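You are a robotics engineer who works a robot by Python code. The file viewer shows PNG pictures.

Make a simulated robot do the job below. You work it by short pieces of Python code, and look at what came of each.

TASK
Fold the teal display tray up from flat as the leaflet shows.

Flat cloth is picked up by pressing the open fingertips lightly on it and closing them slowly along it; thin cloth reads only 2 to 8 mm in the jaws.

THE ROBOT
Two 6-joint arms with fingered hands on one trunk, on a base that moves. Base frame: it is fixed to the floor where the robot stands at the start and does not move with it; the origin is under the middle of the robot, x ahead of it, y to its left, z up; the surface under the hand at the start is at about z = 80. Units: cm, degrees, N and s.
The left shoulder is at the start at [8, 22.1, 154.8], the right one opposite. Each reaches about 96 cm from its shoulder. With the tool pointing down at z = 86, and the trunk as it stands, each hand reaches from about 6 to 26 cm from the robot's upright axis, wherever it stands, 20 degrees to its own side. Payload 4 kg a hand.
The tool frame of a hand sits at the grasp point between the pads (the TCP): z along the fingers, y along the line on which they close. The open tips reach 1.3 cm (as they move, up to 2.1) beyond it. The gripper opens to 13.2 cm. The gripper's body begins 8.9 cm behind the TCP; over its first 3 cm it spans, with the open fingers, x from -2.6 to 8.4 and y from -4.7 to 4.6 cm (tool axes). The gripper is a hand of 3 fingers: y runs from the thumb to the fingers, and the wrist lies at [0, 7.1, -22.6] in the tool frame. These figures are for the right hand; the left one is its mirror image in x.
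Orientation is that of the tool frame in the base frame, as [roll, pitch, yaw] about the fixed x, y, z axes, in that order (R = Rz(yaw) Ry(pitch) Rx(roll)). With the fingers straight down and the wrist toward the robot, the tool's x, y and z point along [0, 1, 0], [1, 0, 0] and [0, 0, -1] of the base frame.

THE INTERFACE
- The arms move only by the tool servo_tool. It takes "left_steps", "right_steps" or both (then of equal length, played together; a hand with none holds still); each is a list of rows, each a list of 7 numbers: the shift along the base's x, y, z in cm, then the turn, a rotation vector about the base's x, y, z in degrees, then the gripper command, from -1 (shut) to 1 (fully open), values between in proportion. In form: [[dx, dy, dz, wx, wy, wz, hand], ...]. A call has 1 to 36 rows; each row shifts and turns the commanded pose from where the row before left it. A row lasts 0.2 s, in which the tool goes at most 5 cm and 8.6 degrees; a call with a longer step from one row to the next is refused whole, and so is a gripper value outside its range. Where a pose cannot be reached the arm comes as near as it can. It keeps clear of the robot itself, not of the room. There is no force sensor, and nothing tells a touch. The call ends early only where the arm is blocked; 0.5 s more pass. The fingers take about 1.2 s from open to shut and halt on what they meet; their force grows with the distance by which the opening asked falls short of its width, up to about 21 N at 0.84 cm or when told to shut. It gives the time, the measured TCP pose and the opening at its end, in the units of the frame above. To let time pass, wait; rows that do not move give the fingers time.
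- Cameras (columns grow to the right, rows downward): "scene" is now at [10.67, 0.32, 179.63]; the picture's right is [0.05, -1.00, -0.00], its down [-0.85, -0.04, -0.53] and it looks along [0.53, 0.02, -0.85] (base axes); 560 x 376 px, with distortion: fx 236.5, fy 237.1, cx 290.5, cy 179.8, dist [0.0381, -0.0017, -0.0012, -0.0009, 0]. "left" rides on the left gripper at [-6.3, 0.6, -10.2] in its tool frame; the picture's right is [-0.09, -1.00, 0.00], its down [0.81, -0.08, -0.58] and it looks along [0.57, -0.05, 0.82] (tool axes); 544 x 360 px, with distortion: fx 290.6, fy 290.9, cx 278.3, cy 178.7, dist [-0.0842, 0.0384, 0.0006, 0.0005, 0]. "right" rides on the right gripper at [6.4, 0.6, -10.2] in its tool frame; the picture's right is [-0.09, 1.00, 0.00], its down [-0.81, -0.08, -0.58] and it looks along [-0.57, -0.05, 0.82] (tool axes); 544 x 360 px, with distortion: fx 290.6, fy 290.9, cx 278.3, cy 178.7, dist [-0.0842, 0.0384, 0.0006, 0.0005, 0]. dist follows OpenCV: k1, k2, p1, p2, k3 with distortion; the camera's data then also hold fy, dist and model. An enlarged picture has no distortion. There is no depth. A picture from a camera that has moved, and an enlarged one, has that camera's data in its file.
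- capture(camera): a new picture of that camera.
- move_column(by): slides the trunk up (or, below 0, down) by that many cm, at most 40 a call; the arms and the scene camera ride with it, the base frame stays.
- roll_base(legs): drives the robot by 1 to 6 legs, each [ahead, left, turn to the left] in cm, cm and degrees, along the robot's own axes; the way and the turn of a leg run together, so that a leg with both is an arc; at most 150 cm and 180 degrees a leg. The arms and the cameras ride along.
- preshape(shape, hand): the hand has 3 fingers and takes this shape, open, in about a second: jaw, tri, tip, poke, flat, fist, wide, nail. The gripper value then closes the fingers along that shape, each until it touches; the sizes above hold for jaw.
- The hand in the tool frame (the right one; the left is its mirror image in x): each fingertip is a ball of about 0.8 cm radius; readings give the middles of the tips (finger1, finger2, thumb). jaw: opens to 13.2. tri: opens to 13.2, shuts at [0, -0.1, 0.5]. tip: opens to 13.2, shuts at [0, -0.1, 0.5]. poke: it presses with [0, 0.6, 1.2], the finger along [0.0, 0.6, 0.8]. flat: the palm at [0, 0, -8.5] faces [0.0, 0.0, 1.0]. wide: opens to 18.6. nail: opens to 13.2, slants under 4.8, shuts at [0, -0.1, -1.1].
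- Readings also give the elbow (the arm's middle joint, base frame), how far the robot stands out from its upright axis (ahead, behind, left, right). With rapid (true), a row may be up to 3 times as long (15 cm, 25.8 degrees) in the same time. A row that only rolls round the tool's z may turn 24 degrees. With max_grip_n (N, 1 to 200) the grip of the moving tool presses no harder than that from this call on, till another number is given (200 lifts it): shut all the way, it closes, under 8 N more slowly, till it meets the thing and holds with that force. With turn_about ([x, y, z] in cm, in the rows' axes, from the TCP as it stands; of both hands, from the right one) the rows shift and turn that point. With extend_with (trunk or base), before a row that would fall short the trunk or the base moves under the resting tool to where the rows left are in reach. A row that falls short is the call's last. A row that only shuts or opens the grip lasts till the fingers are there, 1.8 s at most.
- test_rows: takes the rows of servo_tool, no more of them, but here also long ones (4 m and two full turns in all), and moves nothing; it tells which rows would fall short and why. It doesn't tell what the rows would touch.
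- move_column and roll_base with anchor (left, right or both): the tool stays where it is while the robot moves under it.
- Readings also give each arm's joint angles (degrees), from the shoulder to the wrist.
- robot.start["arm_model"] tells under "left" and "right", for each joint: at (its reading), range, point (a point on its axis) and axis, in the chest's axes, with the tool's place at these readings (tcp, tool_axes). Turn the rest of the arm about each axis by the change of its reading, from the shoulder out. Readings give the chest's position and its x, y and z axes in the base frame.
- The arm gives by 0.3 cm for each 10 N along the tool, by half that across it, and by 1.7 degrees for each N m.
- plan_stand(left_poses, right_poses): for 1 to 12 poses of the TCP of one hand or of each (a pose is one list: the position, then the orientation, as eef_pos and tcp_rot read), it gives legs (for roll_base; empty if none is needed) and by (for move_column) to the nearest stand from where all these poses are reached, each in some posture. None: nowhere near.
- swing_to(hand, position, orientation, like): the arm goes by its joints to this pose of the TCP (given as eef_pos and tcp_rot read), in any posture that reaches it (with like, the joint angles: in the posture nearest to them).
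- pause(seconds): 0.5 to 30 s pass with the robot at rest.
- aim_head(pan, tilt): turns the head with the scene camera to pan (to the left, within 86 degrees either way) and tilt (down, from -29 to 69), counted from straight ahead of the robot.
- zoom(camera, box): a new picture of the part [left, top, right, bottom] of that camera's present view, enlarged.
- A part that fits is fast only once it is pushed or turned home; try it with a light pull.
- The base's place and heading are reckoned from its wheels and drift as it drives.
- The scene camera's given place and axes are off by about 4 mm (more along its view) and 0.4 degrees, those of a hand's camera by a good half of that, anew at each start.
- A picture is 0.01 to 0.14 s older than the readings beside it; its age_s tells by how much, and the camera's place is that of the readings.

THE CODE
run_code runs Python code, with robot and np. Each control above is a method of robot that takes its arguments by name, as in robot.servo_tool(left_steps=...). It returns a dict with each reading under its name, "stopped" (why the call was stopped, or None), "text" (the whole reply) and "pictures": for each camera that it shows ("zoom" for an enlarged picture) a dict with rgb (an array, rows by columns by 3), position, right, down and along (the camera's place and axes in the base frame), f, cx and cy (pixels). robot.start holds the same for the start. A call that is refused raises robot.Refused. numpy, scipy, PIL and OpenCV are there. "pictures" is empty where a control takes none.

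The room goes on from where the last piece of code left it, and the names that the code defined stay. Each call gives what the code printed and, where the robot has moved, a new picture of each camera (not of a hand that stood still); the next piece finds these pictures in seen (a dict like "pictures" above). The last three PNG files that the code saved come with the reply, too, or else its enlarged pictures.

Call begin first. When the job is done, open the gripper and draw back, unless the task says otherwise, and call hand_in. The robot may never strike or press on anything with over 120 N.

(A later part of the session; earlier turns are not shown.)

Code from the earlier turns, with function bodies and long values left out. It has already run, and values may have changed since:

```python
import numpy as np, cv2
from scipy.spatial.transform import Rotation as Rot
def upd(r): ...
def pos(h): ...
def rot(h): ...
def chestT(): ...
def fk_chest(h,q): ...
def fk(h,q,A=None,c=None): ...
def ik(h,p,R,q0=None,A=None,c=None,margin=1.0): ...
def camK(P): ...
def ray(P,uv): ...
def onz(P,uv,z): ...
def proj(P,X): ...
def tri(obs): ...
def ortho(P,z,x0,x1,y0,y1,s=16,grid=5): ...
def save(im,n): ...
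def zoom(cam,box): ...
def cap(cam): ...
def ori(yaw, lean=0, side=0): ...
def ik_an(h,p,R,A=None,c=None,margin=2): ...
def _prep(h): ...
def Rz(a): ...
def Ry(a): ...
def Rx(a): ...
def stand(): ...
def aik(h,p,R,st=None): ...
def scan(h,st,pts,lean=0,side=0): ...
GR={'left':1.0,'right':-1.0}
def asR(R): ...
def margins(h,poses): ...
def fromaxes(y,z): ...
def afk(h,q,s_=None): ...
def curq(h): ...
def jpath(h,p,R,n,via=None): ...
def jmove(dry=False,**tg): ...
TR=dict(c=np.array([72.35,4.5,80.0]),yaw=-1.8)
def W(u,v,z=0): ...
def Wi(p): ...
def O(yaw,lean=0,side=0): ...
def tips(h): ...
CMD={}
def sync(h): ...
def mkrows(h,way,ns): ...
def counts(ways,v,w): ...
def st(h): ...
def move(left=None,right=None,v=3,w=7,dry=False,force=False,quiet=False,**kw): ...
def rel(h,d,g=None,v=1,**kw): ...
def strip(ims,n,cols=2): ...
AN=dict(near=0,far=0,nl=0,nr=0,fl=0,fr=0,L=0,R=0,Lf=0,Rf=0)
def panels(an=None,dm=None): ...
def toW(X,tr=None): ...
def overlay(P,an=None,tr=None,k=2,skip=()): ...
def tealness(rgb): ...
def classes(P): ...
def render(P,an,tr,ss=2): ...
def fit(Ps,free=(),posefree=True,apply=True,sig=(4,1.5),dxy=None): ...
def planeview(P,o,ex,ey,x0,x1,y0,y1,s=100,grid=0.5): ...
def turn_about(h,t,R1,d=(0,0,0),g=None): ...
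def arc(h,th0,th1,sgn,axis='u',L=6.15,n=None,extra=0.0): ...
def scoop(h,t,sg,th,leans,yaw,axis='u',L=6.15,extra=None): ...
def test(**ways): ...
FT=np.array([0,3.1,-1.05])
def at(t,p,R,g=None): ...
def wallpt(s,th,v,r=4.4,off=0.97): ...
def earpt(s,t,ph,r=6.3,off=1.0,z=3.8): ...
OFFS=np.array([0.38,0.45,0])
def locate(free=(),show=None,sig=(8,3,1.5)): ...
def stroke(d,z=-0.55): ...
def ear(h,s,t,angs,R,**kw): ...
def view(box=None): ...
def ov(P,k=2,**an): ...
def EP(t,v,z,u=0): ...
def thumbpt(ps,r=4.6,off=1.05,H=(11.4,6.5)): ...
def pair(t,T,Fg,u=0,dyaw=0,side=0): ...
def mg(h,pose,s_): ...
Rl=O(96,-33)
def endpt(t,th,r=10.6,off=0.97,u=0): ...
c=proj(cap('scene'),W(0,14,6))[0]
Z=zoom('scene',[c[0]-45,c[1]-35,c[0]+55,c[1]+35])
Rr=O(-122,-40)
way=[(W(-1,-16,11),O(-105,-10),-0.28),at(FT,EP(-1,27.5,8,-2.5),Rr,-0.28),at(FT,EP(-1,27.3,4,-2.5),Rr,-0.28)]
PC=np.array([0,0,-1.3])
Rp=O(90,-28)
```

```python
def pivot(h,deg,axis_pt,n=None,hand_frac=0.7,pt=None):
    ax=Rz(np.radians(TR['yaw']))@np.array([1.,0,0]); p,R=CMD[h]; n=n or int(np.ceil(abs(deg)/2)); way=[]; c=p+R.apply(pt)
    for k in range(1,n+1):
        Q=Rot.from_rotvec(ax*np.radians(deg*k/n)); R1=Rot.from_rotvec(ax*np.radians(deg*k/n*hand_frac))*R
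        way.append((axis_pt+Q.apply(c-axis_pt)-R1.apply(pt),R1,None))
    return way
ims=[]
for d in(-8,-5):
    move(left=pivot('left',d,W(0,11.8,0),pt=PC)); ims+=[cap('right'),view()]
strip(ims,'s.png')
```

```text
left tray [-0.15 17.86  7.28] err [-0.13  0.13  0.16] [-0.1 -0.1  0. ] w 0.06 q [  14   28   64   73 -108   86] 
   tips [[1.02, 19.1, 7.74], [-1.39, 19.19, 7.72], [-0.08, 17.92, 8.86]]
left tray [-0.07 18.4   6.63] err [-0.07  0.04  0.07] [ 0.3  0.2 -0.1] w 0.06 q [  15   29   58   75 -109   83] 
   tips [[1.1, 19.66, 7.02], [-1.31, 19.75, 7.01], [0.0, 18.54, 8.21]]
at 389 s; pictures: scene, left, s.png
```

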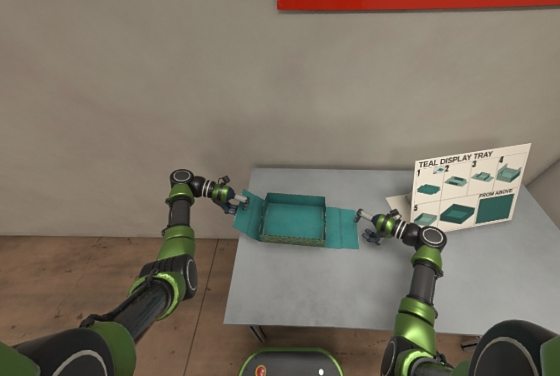

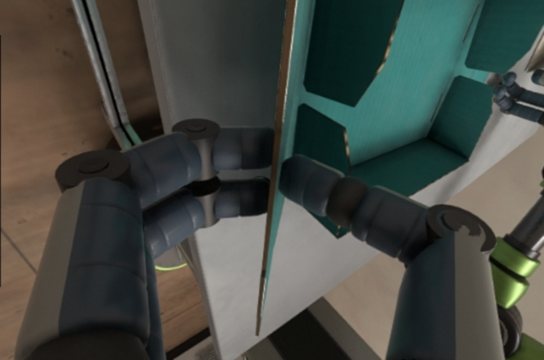

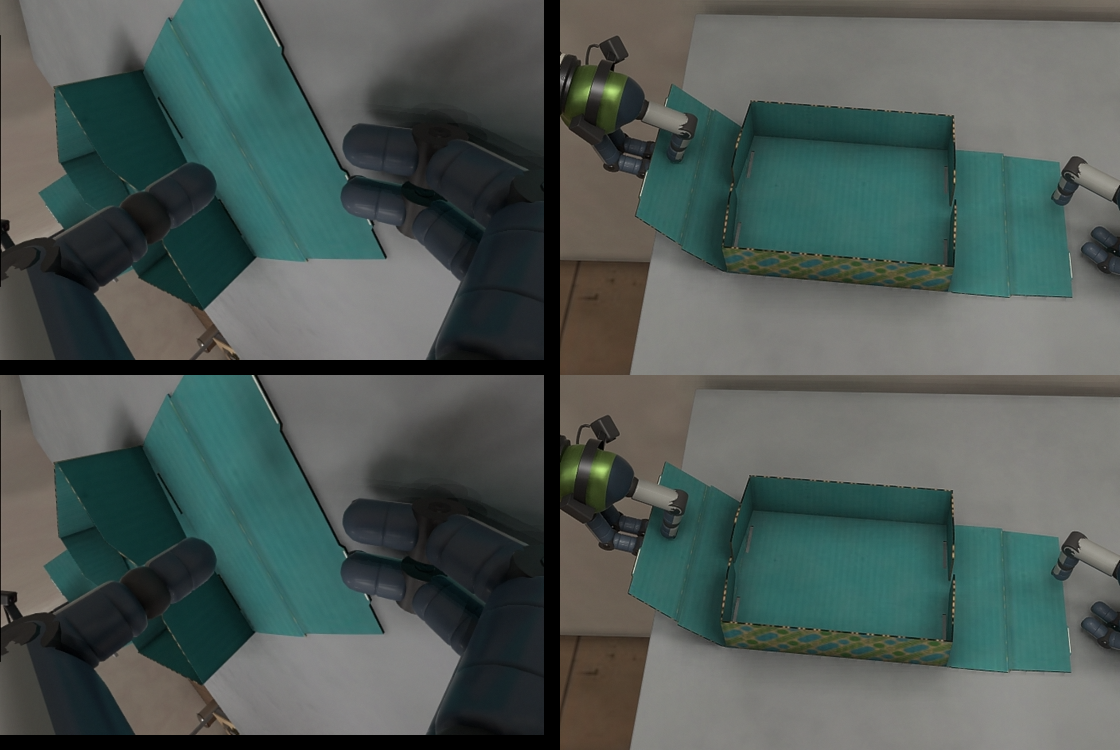

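```python
ims=[]
for d in(-6,-6):
    move(left=pivot('left',d,W(0,12.0,0),pt=PC,hand_frac=0.5)); ims+=[cap('right'),view()]
strip(ims,'s.png')
```

```text
left tray [-0.02 19.02  5.85] err [-0.02 -0.04  0.04] [-0.  0.  0.] w 0.06 q [  16   31   52   77 -110   79] 
   tips [[1.15, 20.31, 6.17], [-1.26, 20.4, 6.15], [0.05, 19.26, 7.42]]
left tray [-0.02 19.81  4.98] err [-0.01  0.13 -0.01] [-0.3  0.   0. ] w 0.06 q [  18   34   44   78 -111   74] 
   tips [[1.15, 21.11, 5.22], [-1.26, 21.19, 5.2], [0.05, 20.13, 6.53]]
at 391 s; pictures: scene, left, s.png
```

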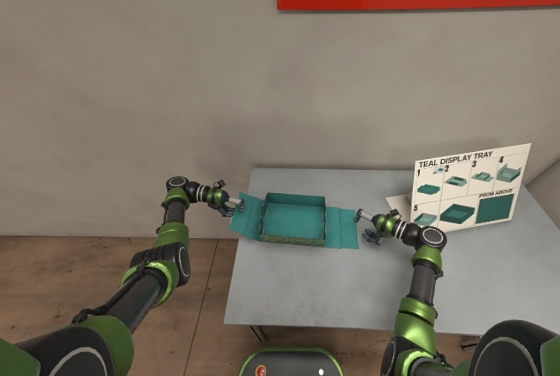

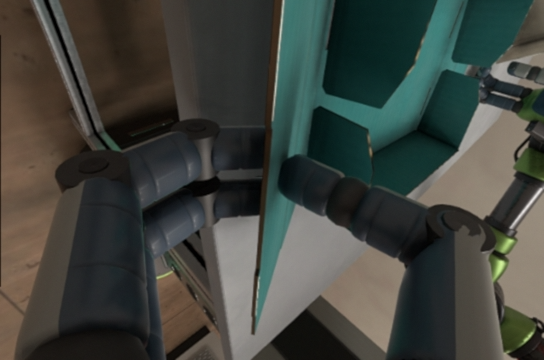

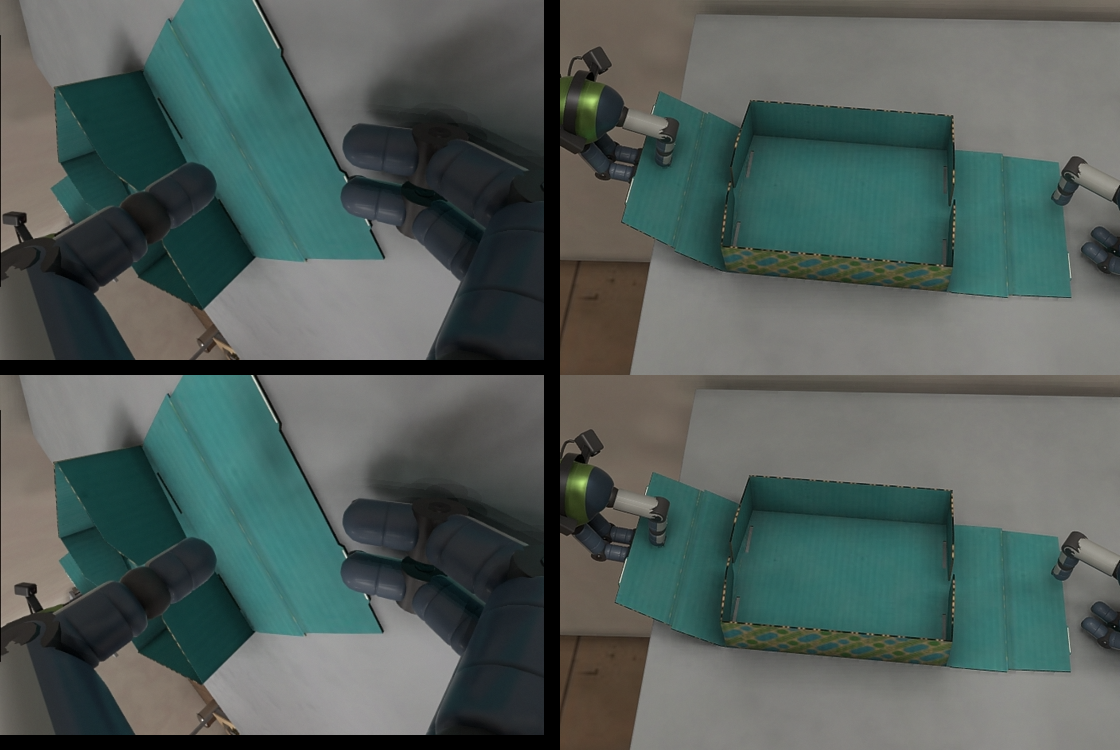

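```python
move(left=pivot('left',27,W(0,12.0,0),pt=PC,hand_frac=0.55),quiet=True)
move(left=[(None,None,-0.6),(None,None,-0.28),(None,None,-0.28)],max_grip_n=200,quiet=True)
p,R=CMD['left']
move(left=[(p+Rz(np.radians(TR['yaw']))@np.array([0,2.2,5.5]),None,None)],v=1.5,quiet=True)
move(left=[(W(1,10,17),O(90,-10),None)],v=2.5,quiet=True)
upd(robot.preshape(shape='jaw',hand='left')); GR['left']=1
locate(['L','Lf'],show='o1.png')
move(left=[(W(3.2,-6,14),O(90,0),-0.2)],right=[at(FT,EP(-1,27.2,2.25,-5.5),Rr)],v=2.5)
save(ov(cap('left')),'o2.png')
```

```text
fit [71.08 12.69] -4.98 {'L': 48.9, 'Lf': 8.8}
left tray [ 3.15 -5.93 14.12] err [-0.05  0.07  0.12] [ 0.4 -0.  -0. ] w 5.15 q [-23  35  76  38 -95 116] 
   tips [[4.32, -2.61, 13.71], [1.91, -2.56, 13.65], [3.17, -9.25, 13.88]]
right tray [ -4.04 -24.69   3.55] err [-0.17 -0.06  0.11] [-0.1 -0.1  0.1] w 4.79 q [ 31  -1  93  80 -84  93] 
   tips [[-4.7, -27.95, 2.31], [-6.75, -26.72, 2.38], [-3.04, -23.09, 6.49]]
at 403 s; pictures: scene, right, left, o1.png, o2.png
```

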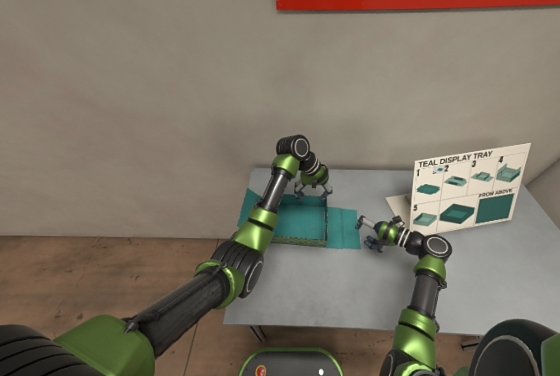

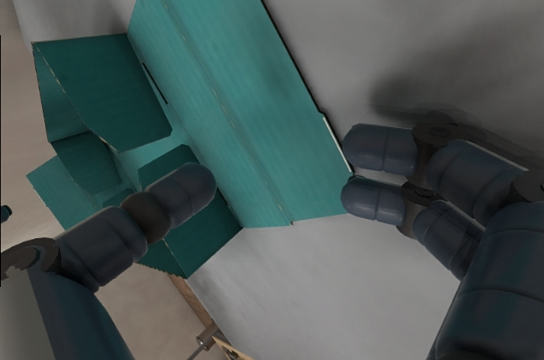

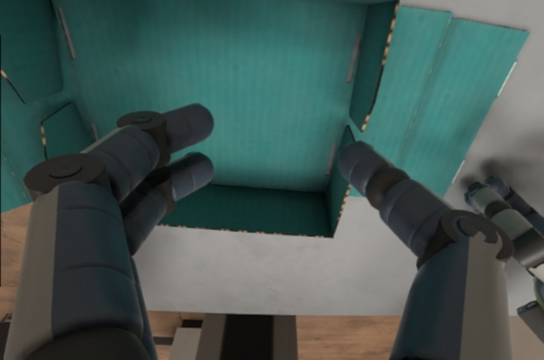

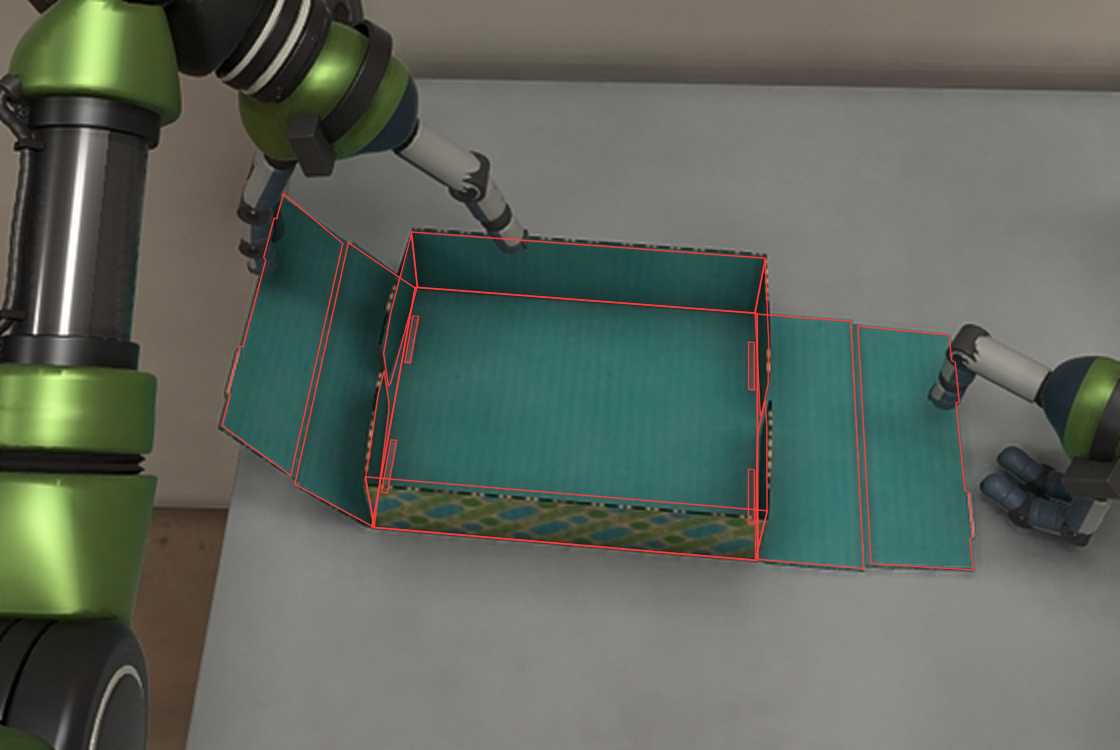

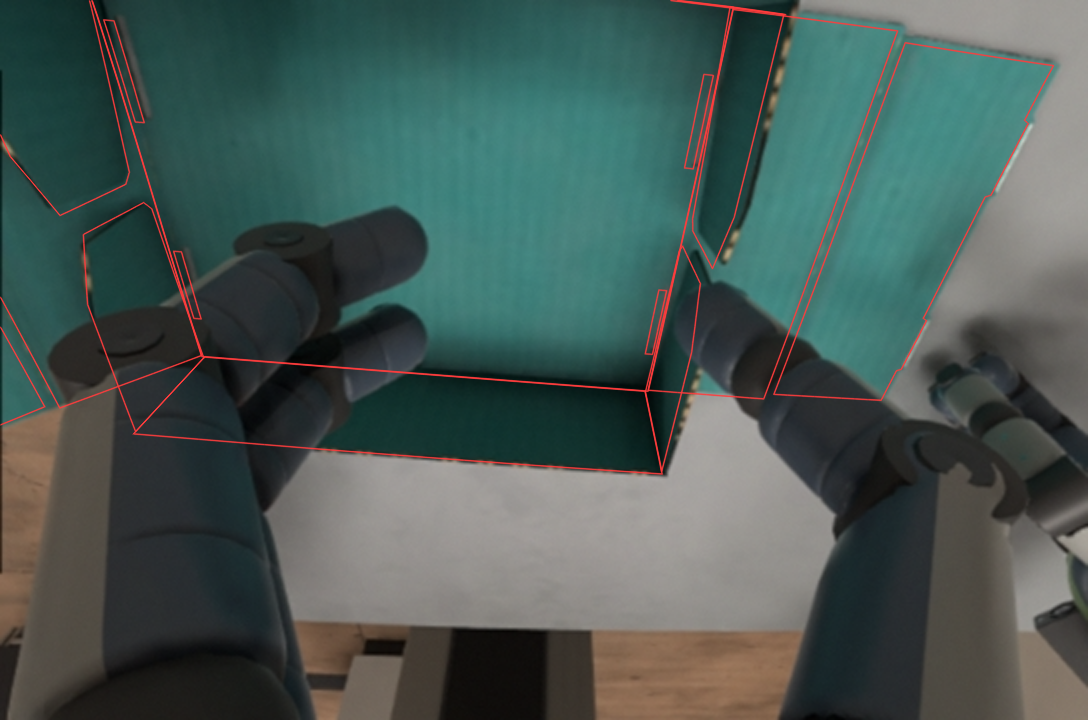

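```python
move(left=[(W(3.4,-12.0,9),O(90,0),-0.45),(W(3.4,-12.0,3.9),None,-0.45)],v=1.5)
ims=[cap('left')]
move(left=[(None,None,-0.75)]*2+[(None,None,-1)]*3,max_grip_n=8); ims.append(cap('left'))
move(left=pivot('left',-7,W(0,11.8,0),n=6,pt=np.array([0,0,0.45]),hand_frac=1.0))
ims+=[cap('right'),view()]; strip(ims,'s.png')
```

```text
left tray [  3.37 -11.82   3.93] err [-0.02  0.18  0.03] [ 0.3 -0.1 -0. ] w 3.46 q [-28  38  54  37 -77 109] 
   tips [[4.55, -9.23, 3.37], [2.21, -9.19, 3.39], [3.3, -14.56, 3.43]]
left tray [  3.37 -11.82   3.91] err [-0.02  0.18  0.01] [ 0.3 -0.1 -0. ] w 0.09 q [-28  38  54  37 -77 109] 
   tips [[4.55, -11.13, 3.43], [2.19, -11.16, 3.39], [3.39, -12.67, 3.68]]
left tray [  3.34 -11.22   6.84] err [-0.05  0.13  0.07] [ 0.3  0.1 -0.1] w 0.14 q [-25  35  62  44 -81 109] 
   tips [[4.52, -10.6, 6.27], [2.12, -10.48, 6.36], [3.35, -12.09, 6.71]]
at 410 s; pictures: scene, left, s.png
```

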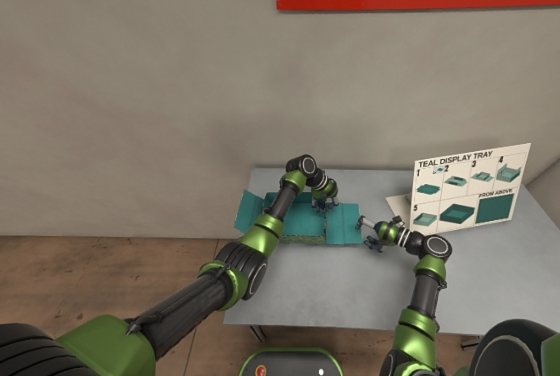

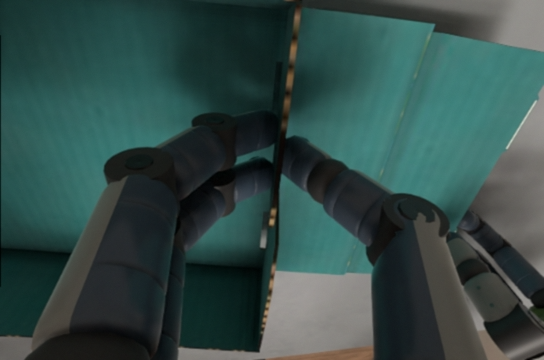

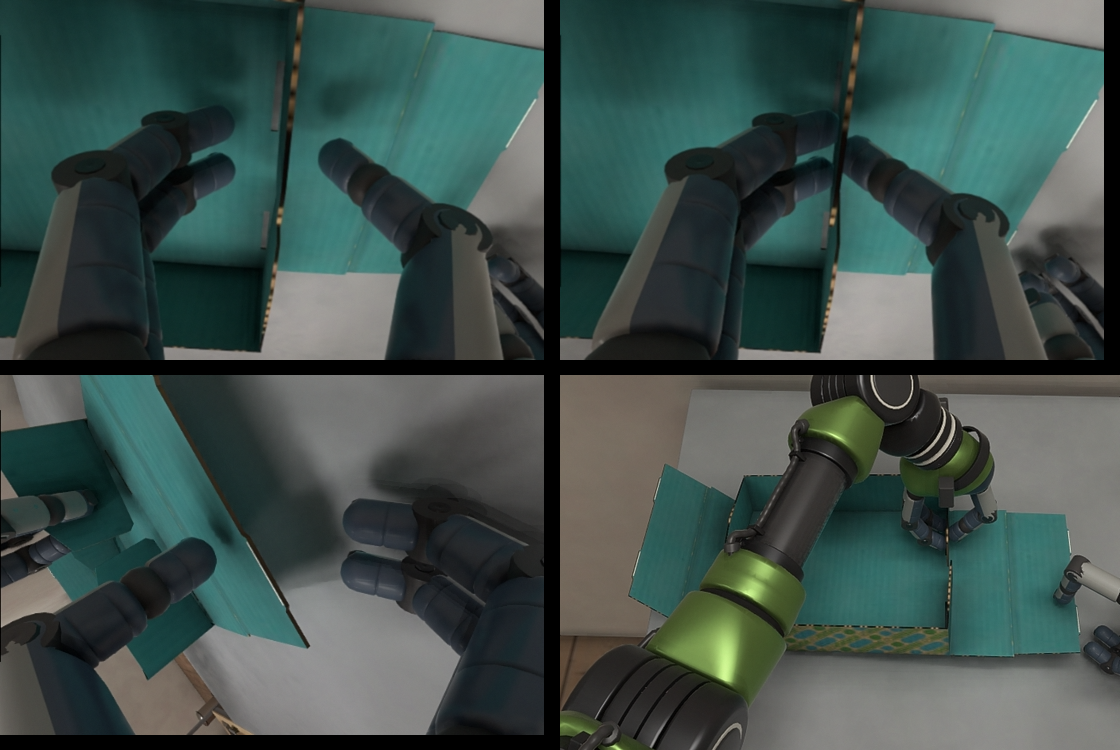

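```python
move(right=at(FT,EP(-1,21.9,2.25,-5.2),Rr),v=0.8); ims=[cap('right'),view()]
move(left=pivot('left',7,W(0,11.8,0),n=7,pt=np.array([0,0,0.45]),hand_frac=1.0))
ims+=[cap('right'),view()]; strip(ims,'s.png')
```

```text
right tray [ -3.64 -19.42   3.32] err [-0.07 -0.09 -0.12] [-0.3 -0.   0.2] w 4.79 q [ 23  -4  96  79 -76  94] 
   tips [[-4.29, -22.68, 2.1], [-6.34, -21.45, 2.15], [-2.64, -17.8, 6.26]]
left tray [  3.53 -11.86   3.93] err [0.14 0.13 0.03] [ 0.1 -0.2 -0. ] w 0.15 q [-28  38  54  37 -77 109] 
   tips [[4.71, -11.17, 3.45], [2.31, -11.07, 3.54], [3.55, -12.71, 3.7]]
at 414 s; pictures: scene, right, left, s.png
```

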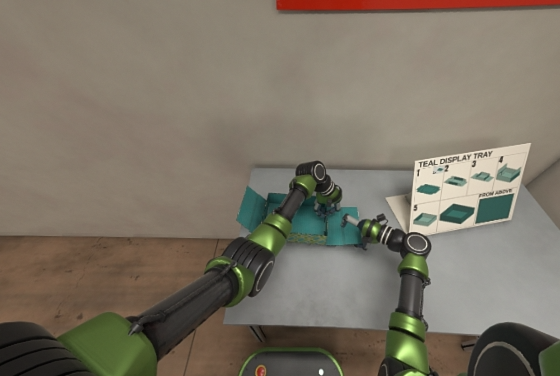

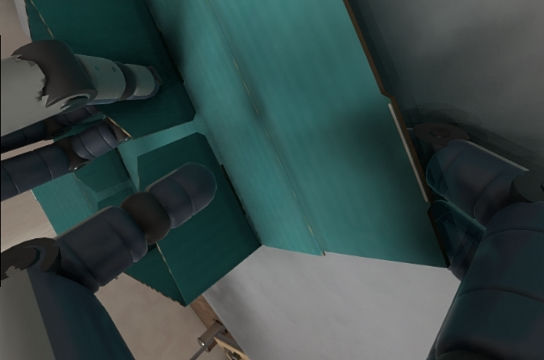

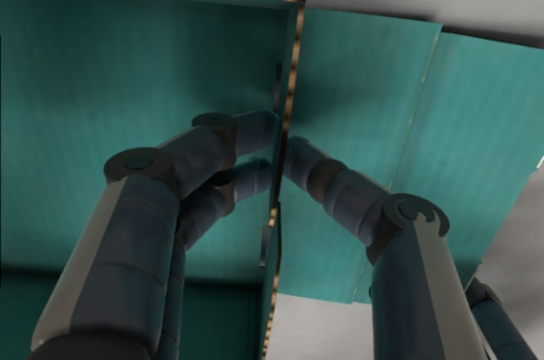

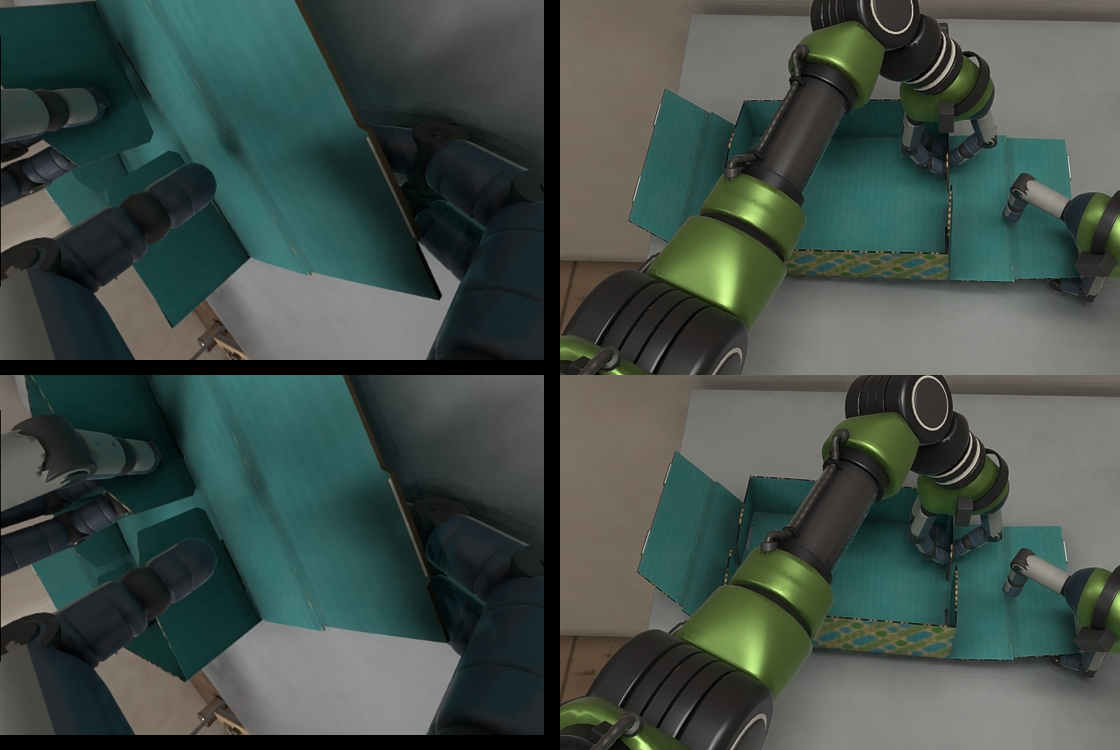

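```python
move(left=[(None,None,-0.7),(None,None,-0.45),(None,None,-0.45)],max_grip_n=200,quiet=True)
move(left=[(W(3.4,-11.8,9.5),None,None),(W(0,3.5,9.5),O(90,1.5),-0.45)],v=2,quiet=True)
ims=[cap('left')]
move(left=[(W(0,3.5,2.6),None,None)],v=1.2); ims.append(cap('left'))
move(left=[(W(0,3.5,1.05),None,None)],v=0.4)
strip(ims,'s.png'); AN.update(R=15,Rf=5); locate(['R','Rf'],show='o1.png')
```

```text
left tray [-0.19  3.88  2.75] err [-0.15  0.39  0.15] [ 0.2  0.2 -0. ] w 3.59 q [-15  23  76  38 -92 103] 
   tips [[1.01, 6.52, 2.27], [-1.4, 6.5, 2.22], [-0.19, 1.16, 2.31]]
left tray [-0.03  3.42  1.59] err [-0.03 -0.08  0.54] [-0.3 -0.1 -0.1] w 3.64 q [-15  23  74  38 -90 102] 
   tips [[1.18, 6.06, 1.1], [-1.23, 6.04, 1.03], [-0.01, 0.87, 1.23]]
fit [71.15 12.87] -4.65 {'R': 14.1, 'Rf': 9.7}
at 421 s; pictures: scene, left, s.png, o1.png
```

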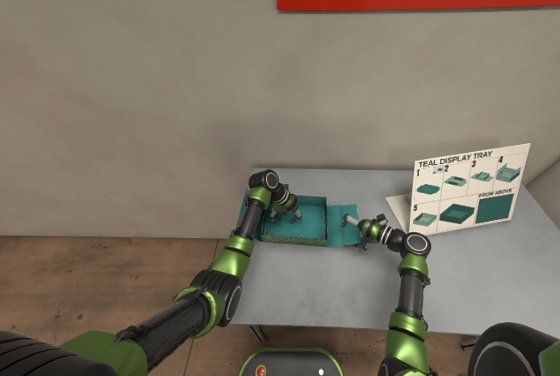

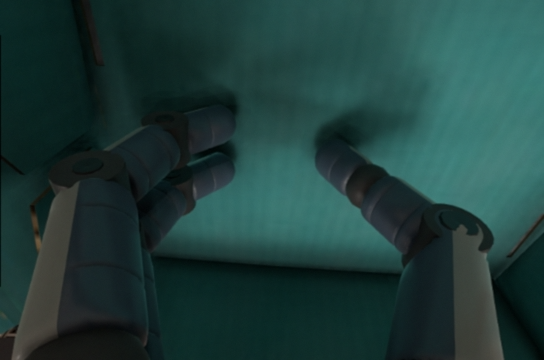

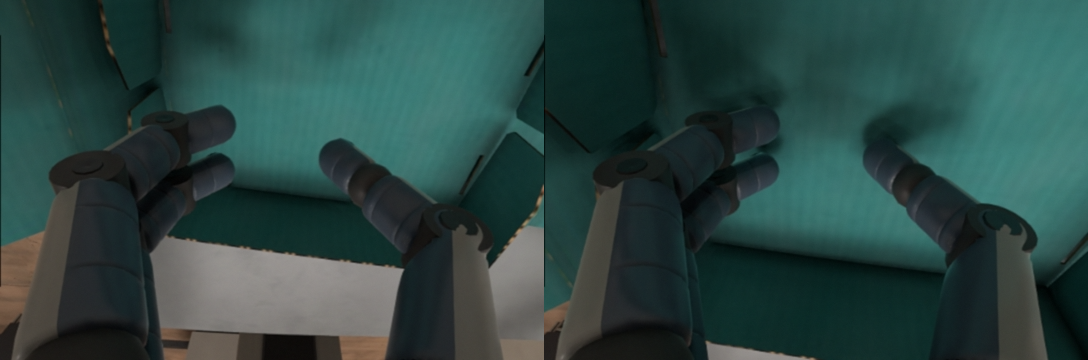

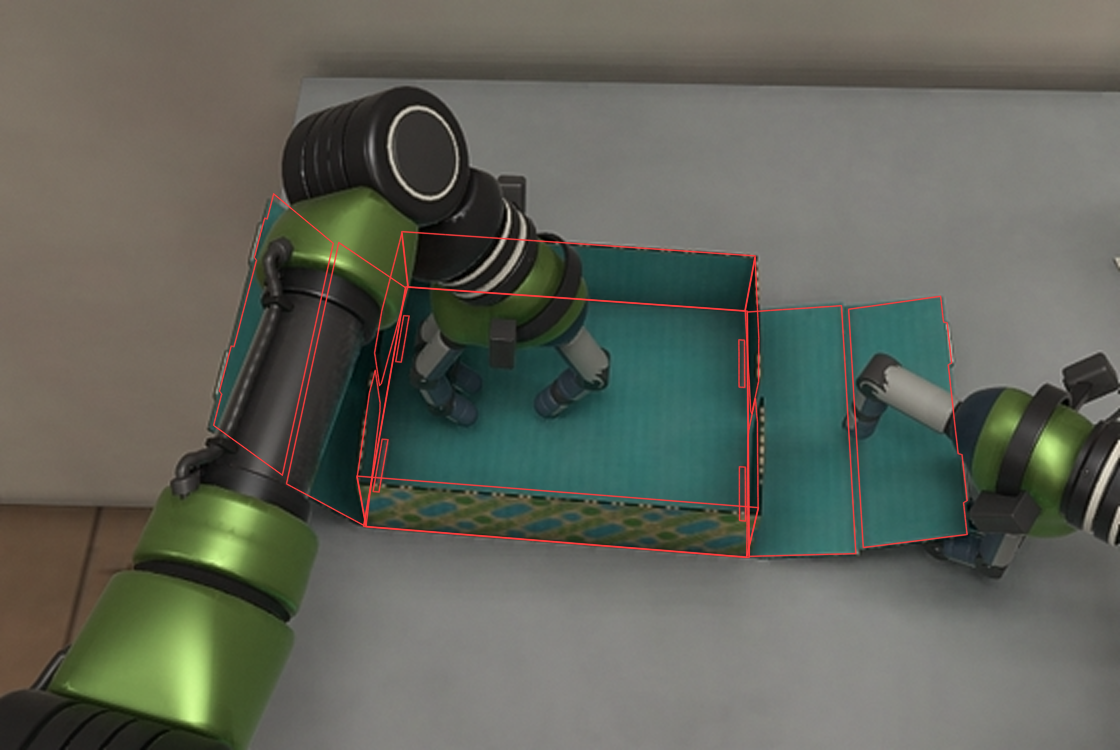

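```python
def rpose(a,r=10.4):
    k=np.clip((a-25)/50,0,1); return at(FT,endpt(-1,a,r,u=-5.0+3.5*k),O(-122+24*k,-40+7*k))
way=[rpose(a) for a in range(21,47,5)]; move(right=way,v=1.2); ims=[cap('right'),view()]
way=[rpose(a) for a in range(50,81,5)]; print([np.round(afk('right',aik('right',*w[:2])[0][0])[2],1).tolist() for w in way])
move(right=way,v=1.2); ims+=[cap('right'),view()]; strip(ims,'s.png')
```

```text
right tray [ -2.63 -16.67   8.04] err [-0.25  0.09  0.03] [-0.1 -0.1 -0. ] w 4.87 q [ 19   2  98  76 -85 102] 
   tips [[-2.73, -20.05, 6.97], [-4.92, -19.18, 6.99], [-1.87, -14.77, 10.88]]
[[60.1, -20.0, 102.4], [61.2, -19.5, 103.2], [62.3, -18.8, 104.0], [63.3, -18.1, 104.7], [64.4, -17.4, 105.3], [65.5, -16.5, 105.8], [65.6, -15.6, 106.1]]
right tray [ -1.17 -11.48  11.24] err [-0.12 -0.15  0.19] [ 0.   0.1 -0.1] w 4.85 q [ 10  11  95  73 -92 106] 
   tips [[-0.47, -14.85, 10.39], [-2.84, -14.48, 10.33], [-0.85, -9.27, 13.93]]
at 425 s; pictures: scene, right, s.png
```

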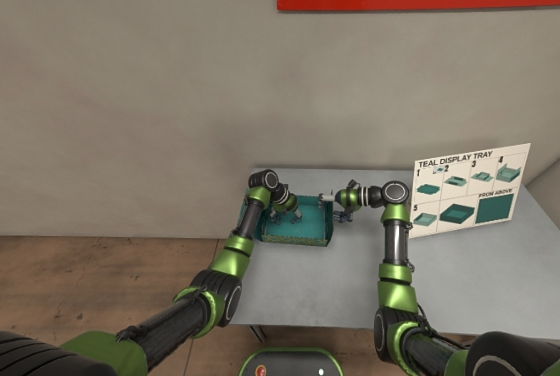

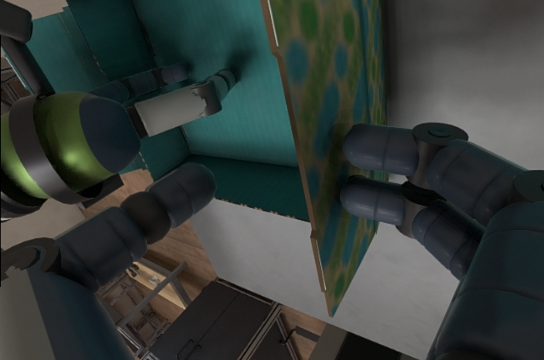

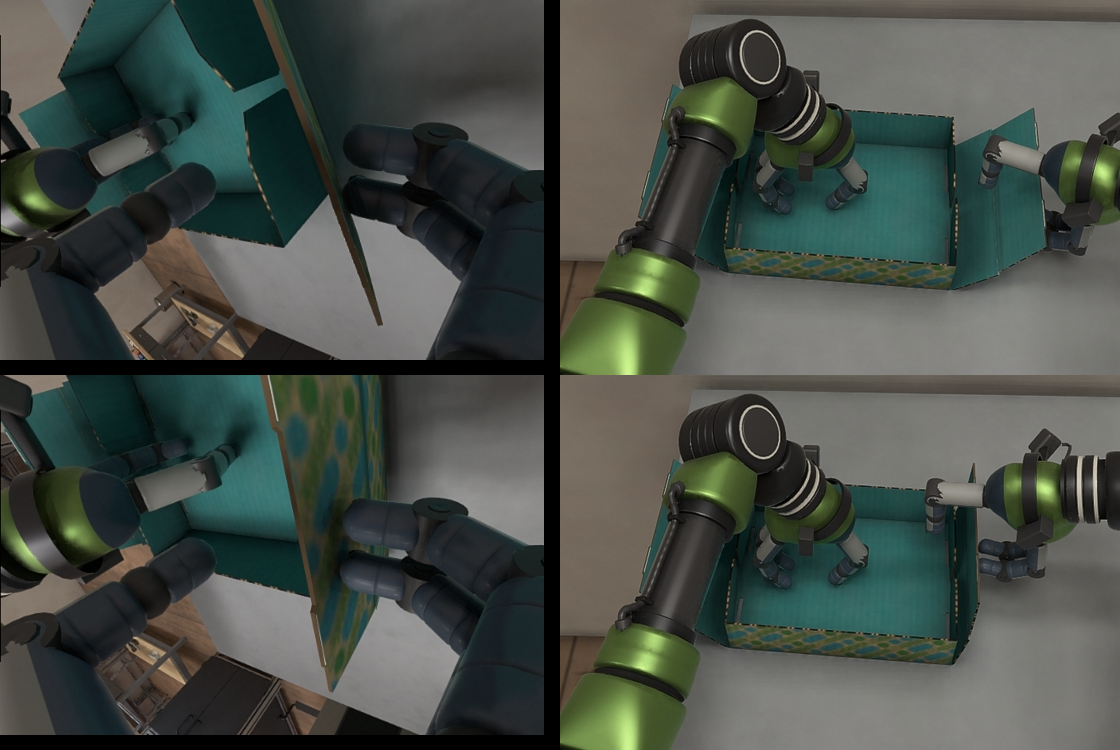

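```python
Rr=O(-98,-33)
move(right=[at(FT,EP(-1,v,z,-1.5),Rr) for v,z in[(13.8,10.5),(13.0,10.6),(12.3,10.7),(11.6,10.8),(10.9,10.75),(10.3,10.65)]],v=1)
c=proj(cap('scene'),W(0,-11,6))[0]; Z=zoom('scene',[c[0]-55,c[1]-35,c[0]+45,c[1]+35]); save(ov(Z,R=90,Rf=30),'o1.png')
move(right=[at(FT,EP(-1,12.3,10.7,-1.5),Rr)]+[at(FT,endpt(-1,a,10.4,u=-1.5),Rr) for a in [82,75,68,61,55,51]],v=1.2,quiet=True)
p,R=CMD['right']
move(right=[(p+Rz(np.radians(TR['yaw']))@np.array([0,-1.2,5.5]),O(-100,-25),None),(W(-1,-17,18),O(-95,-15),None)],v=1.5)
upd(robot.preshape(shape='jaw',hand='right')); GR['right']=1
AN.update(R=54,Rf=10); locate(['R','Rf'],show='o2.png')
```

```text
right tray [-1.09 -7.25 11.51] err [-0.04 -0.09  0.05] [-0.1  0.2 -0. ] w 4.81 q [  5  11  96  71 -88 108] 
   tips [[-0.39, -10.62, 10.66], [-2.66, -10.29, 10.71], [-0.77, -5.04, 14.2]]
right tray [ -1.14 -17.08  18.15] err [-0.15 -0.07  0.15] [-0.  -0.1 -0.1] w 4.81 q [  11   19  105   60 -109  118] 
   tips [[-0.28, -20.51, 18.34], [-2.57, -20.29, 18.38], [-0.88, -14.13, 20.02]]
fit [71.16 12.71] -4.73 {'R': 58.0, 'Rf': 10.2}
at 433 s; pictures: scene, right, o1.png, o2.png
```

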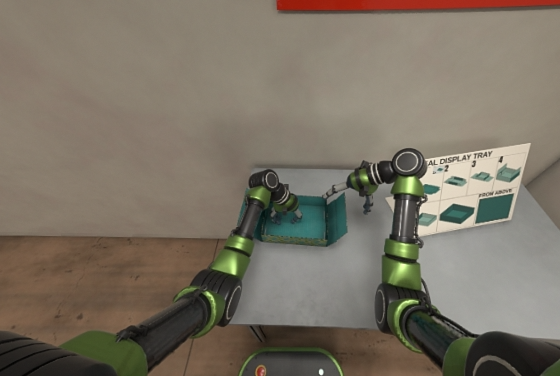

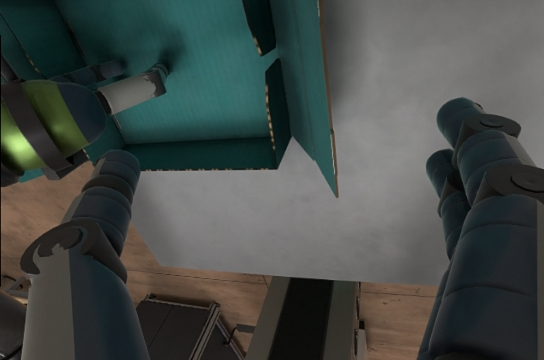

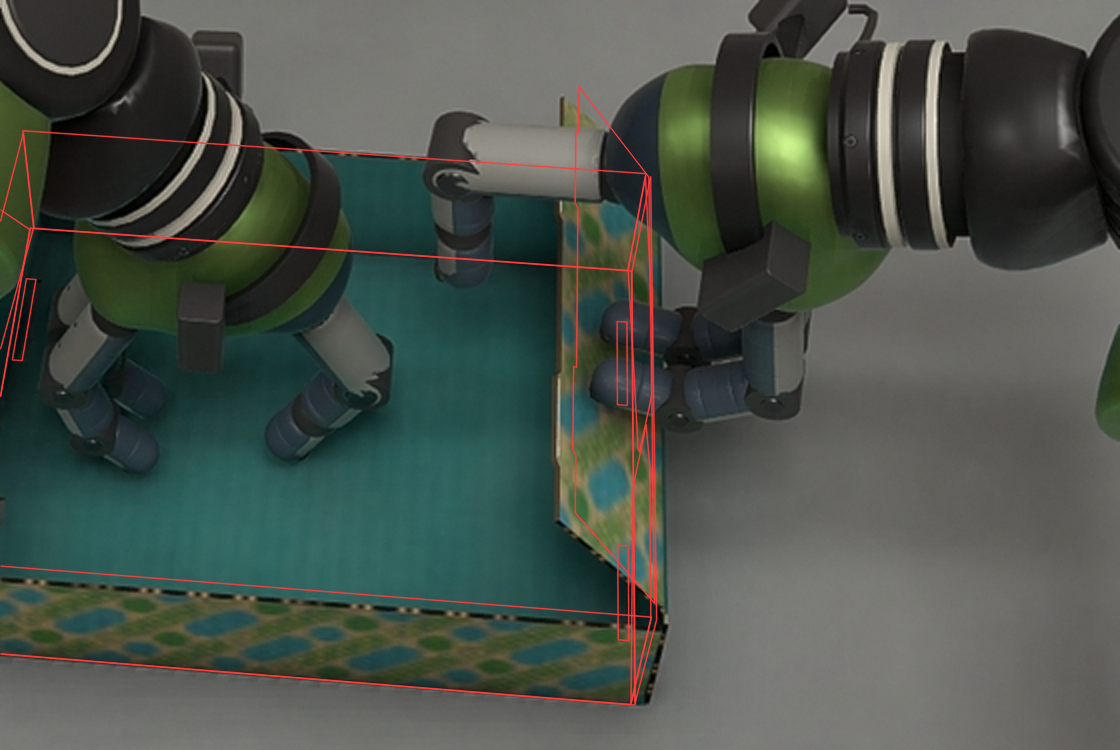

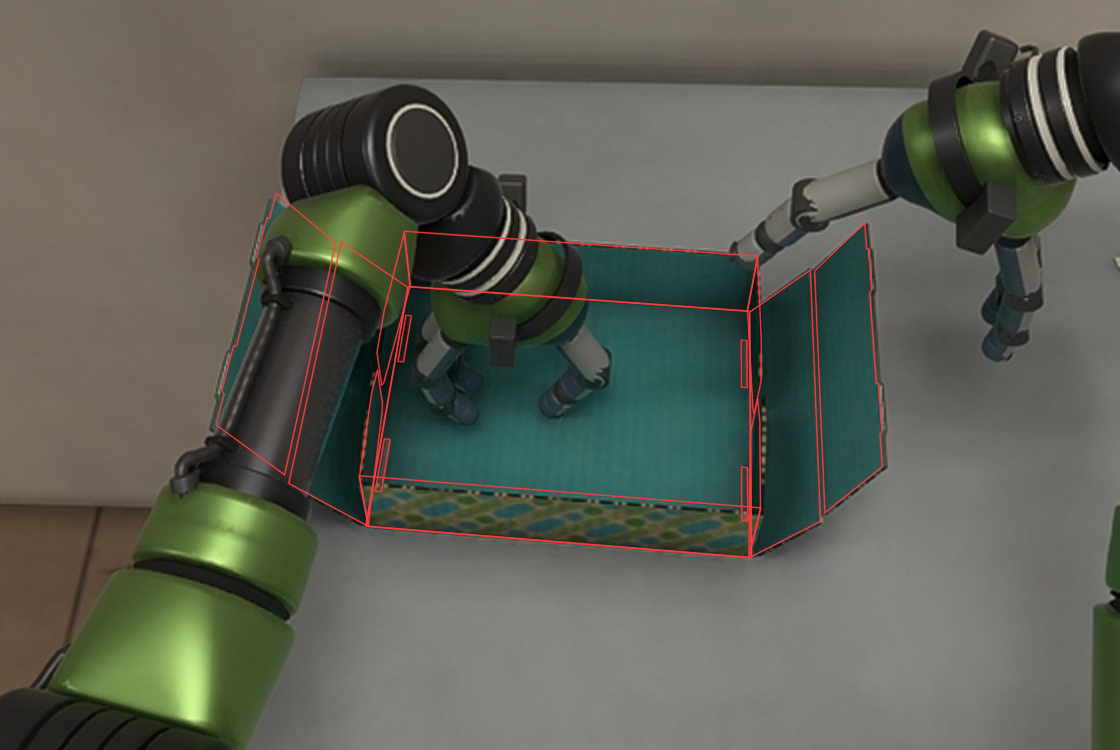

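```python
AN.update(near=90,nr=84,fr=87)
move(left=[(W(0,3.5,2.8),None,None),(W(-2.8,4.2,2.8),None,-0.52),(W(-2.8,4.2,2.0),None,None)],v=1,quiet=True)
move(left=[(W(-2.8,4.2,1.0),None,None)],v=0.4)
def tpose(t,v,z,lean,dyaw,w,u=0): return at(np.array([0,-(0.9+w/2),0.45]),EP(t,v,z,u),O(t*(90+dyaw),lean),w/6.6-1)
way=[tpose(-1,17,17,-30,22,6,-1),tpose(-1,19.6,14,-38,30,6,-1),tpose(-1,19.3,10.0,-40,30,6,-1)]
way2=[tpose(-1,*a) for a in[(16.5,10.3,-38,27,6,-1),(14.5,10.6,-36,23,6,-0.7),(12.5,10.9,-35,18,6,-0.4),(10.8,11.1,-35,12,6,0)]]
print([np.round(afk('right',aik('right',*w[:2])[0][0])[2],1).tolist() for w in way+way2])
move(right=way+way2,dry=True)
move(right=way,v=1.5)
```

```text
left tray [-2.87  4.23  1.56] err [-0.06  0.04  0.56] [-0.3  0.  -0.1] w 3.18 q [-14  19  81  38 -92 103] 
   tips [[-1.61, 6.61, 1.16], [-4.04, 6.6, 1.12], [-2.85, 1.83, 1.13]]
[[59.7, -22.5, 111.4], [55.9, -25.0, 105.4], [55.7, -25.0, 100.6], [57.2, -22.6, 101.7], [59.2, -21.1, 102.8], [61.5, -19.7, 103.4], [64.3, -18.8, 103.6]]
right rows 12 margin 10.4 jump 4.4 [ 15.  10.  91.  75. -91. 102.]
right tray [ -2.9  -22.14   7.97] err [-0.26  0.02  0.13] [ 0.1  0.  -0.1] w 5.9 q [ 27   0  98  79 -84 100] 
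   tips [[-3.27, -25.01, 5.15], [-5.2, -23.76, 5.11], [-1.21, -19.32, 10.18]]
at 438 s; pictures: scene, right, left
```

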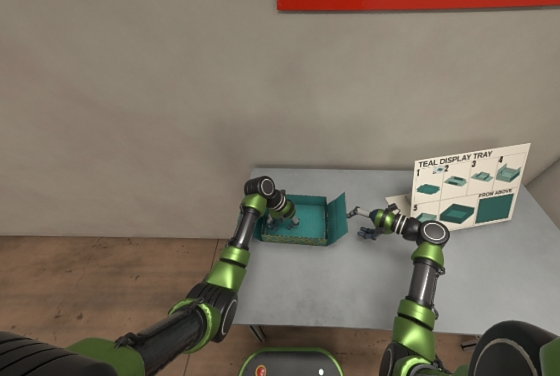

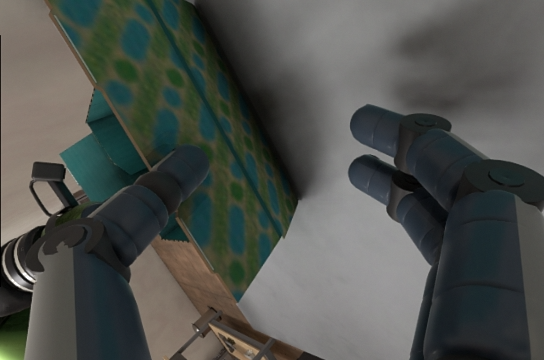

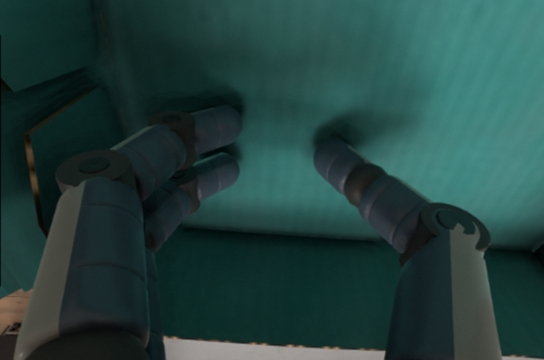

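```python
def closeup(t):
    c=proj(cap('scene'),W(0,t*9,5))[0]; return zoom('scene',[c[0]-42,c[1]-28,c[0]+42,c[1]+28])
move(right=way2,v=1); ims=[cap('right'),closeup(-1)]
move(right=[pair(-1,thumbpt(35),(15.8,5.6),dyaw=-8),pair(-1,thumbpt(50),(14.8,5.0),dyaw=-4),pair(-1,thumbpt(70),(13.4,4.4))],v=0.7)
ims+=[cap('right'),closeup(-1)]; strip(ims,'s.png')
save(ov(ims[-1],R=90,Rf=70),'o1.png')
```

```text
right tray [ -1.01 -13.97   9.22] err [-0.27  0.23 -0.01] [-0.3  0.1  0. ] w 6.04 q [ 14  10  92  75 -91 102] 
   tips [[-0.52, -17.07, 6.66], [-2.74, -16.49, 6.61], [-0.24, -10.58, 11.11]]
right tray [ -0.05 -10.63   7.12] err [-0.04  0.1   0.07] [ 0.2 -0.2 -0.1] w 5.86 q [ 11  16  78  78 -97  93] 
   tips [[1.18, -13.27, 4.47], [-1.19, -13.27, 4.4], [-0.0, -7.27, 9.22]]
at 443 s; pictures: scene, right, s.png, o1.png
```

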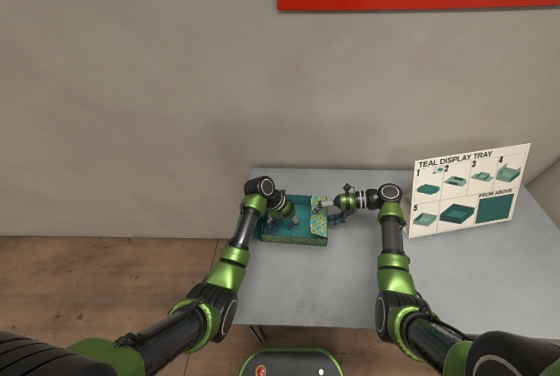

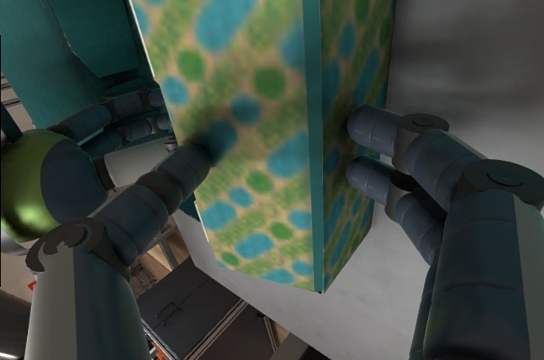

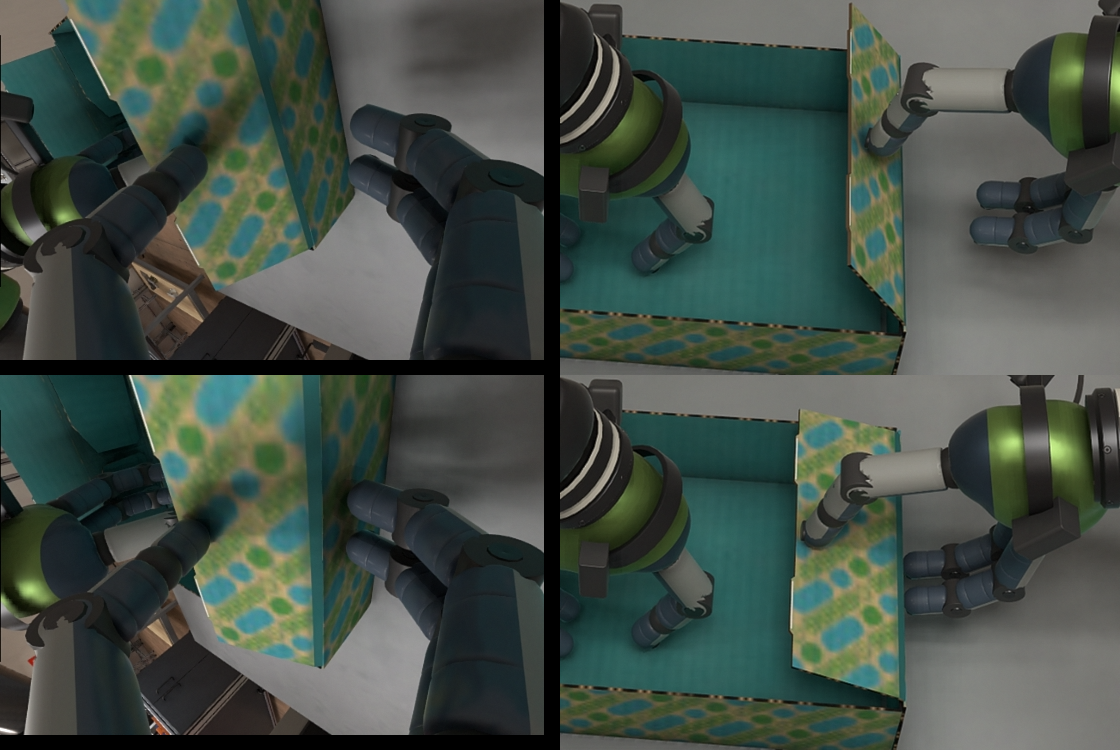

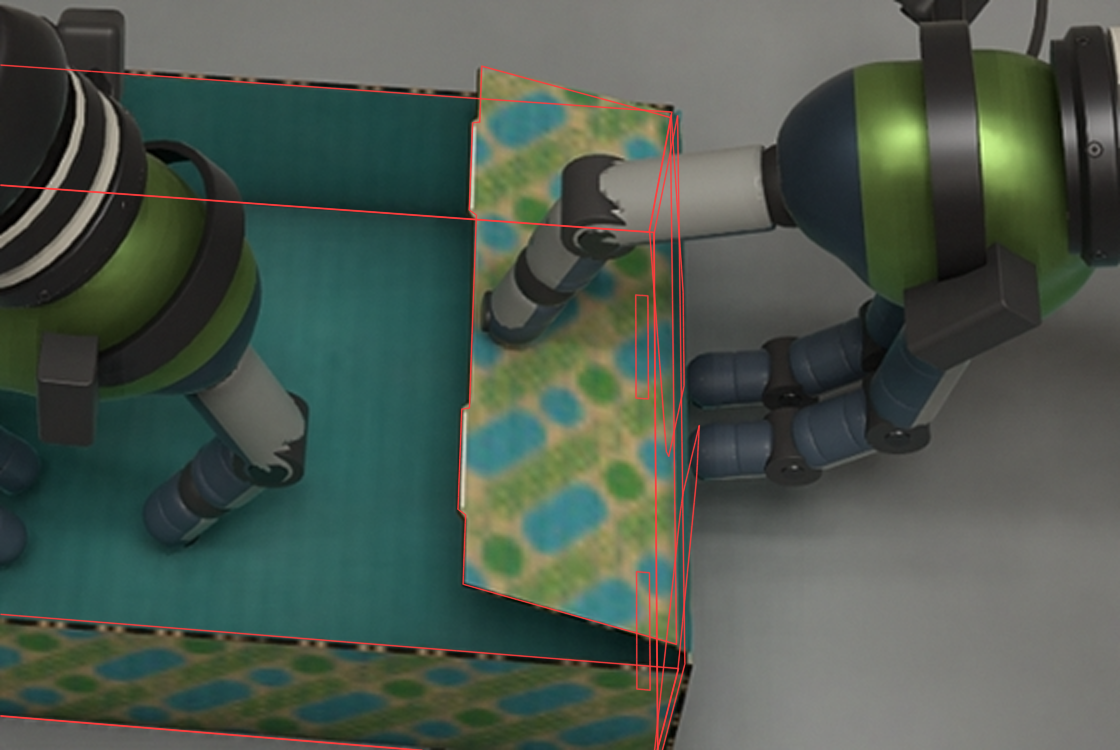

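```python
move(right=[pair(-1,thumbpt(a),f) for a,f in[(80,(13.1,4.3)),(90,(12.95,4.2)),(100,(12.9,4.1)),(110,(12.9,4.0))]],v=0.5,w=4); ims=[cap('right'),closeup(-1)]
move(right=[pair(-1,thumbpt(a),f) for a,f in[(118,(12.9,3.9)),(126,(12.9,3.75)),(135,(12.9,3.6))]],v=0.5,w=4)
ims+=[cap('right'),closeup(-1)]; strip(ims,'s.png')
save(ov(ims[-1],R=90,Rf=135),'o1.png'); st('left')
```

```text
right tray [  0.03 -10.18   5.62] err [ 0.02 -0.19  0.25] [-0.1  0.1 -0.1] w 4.62 q [  3  16  86  57 -95 101] 
   tips [[1.13, -13.15, 4.26], [-1.15, -13.05, 4.18], [0.1, -7.13, 6.15]]
right tray [ -0.14 -10.29   4.42] err [-0.14 -0.04  0.18] [0.2 0.1 0.1] w 3.59 q [ -2  17  87  44 -95 105] 
   tips [[1.12, -12.89, 3.72], [-1.35, -12.93, 3.72], [-0.17, -8.11, 4.28]]
left tray [-2.68  4.31  1.72] err [0.13 0.1  0.72] [-0.4  0.  -0. ] w 3.17 q [-14  19  81  38 -92 103] 
   tips [[-1.46, 6.57, 1.28], [-3.86, 6.67, 1.28], [-2.76, 1.8, 1.21]]
at 447 s; pictures: scene, right, s.png, o1.png
```

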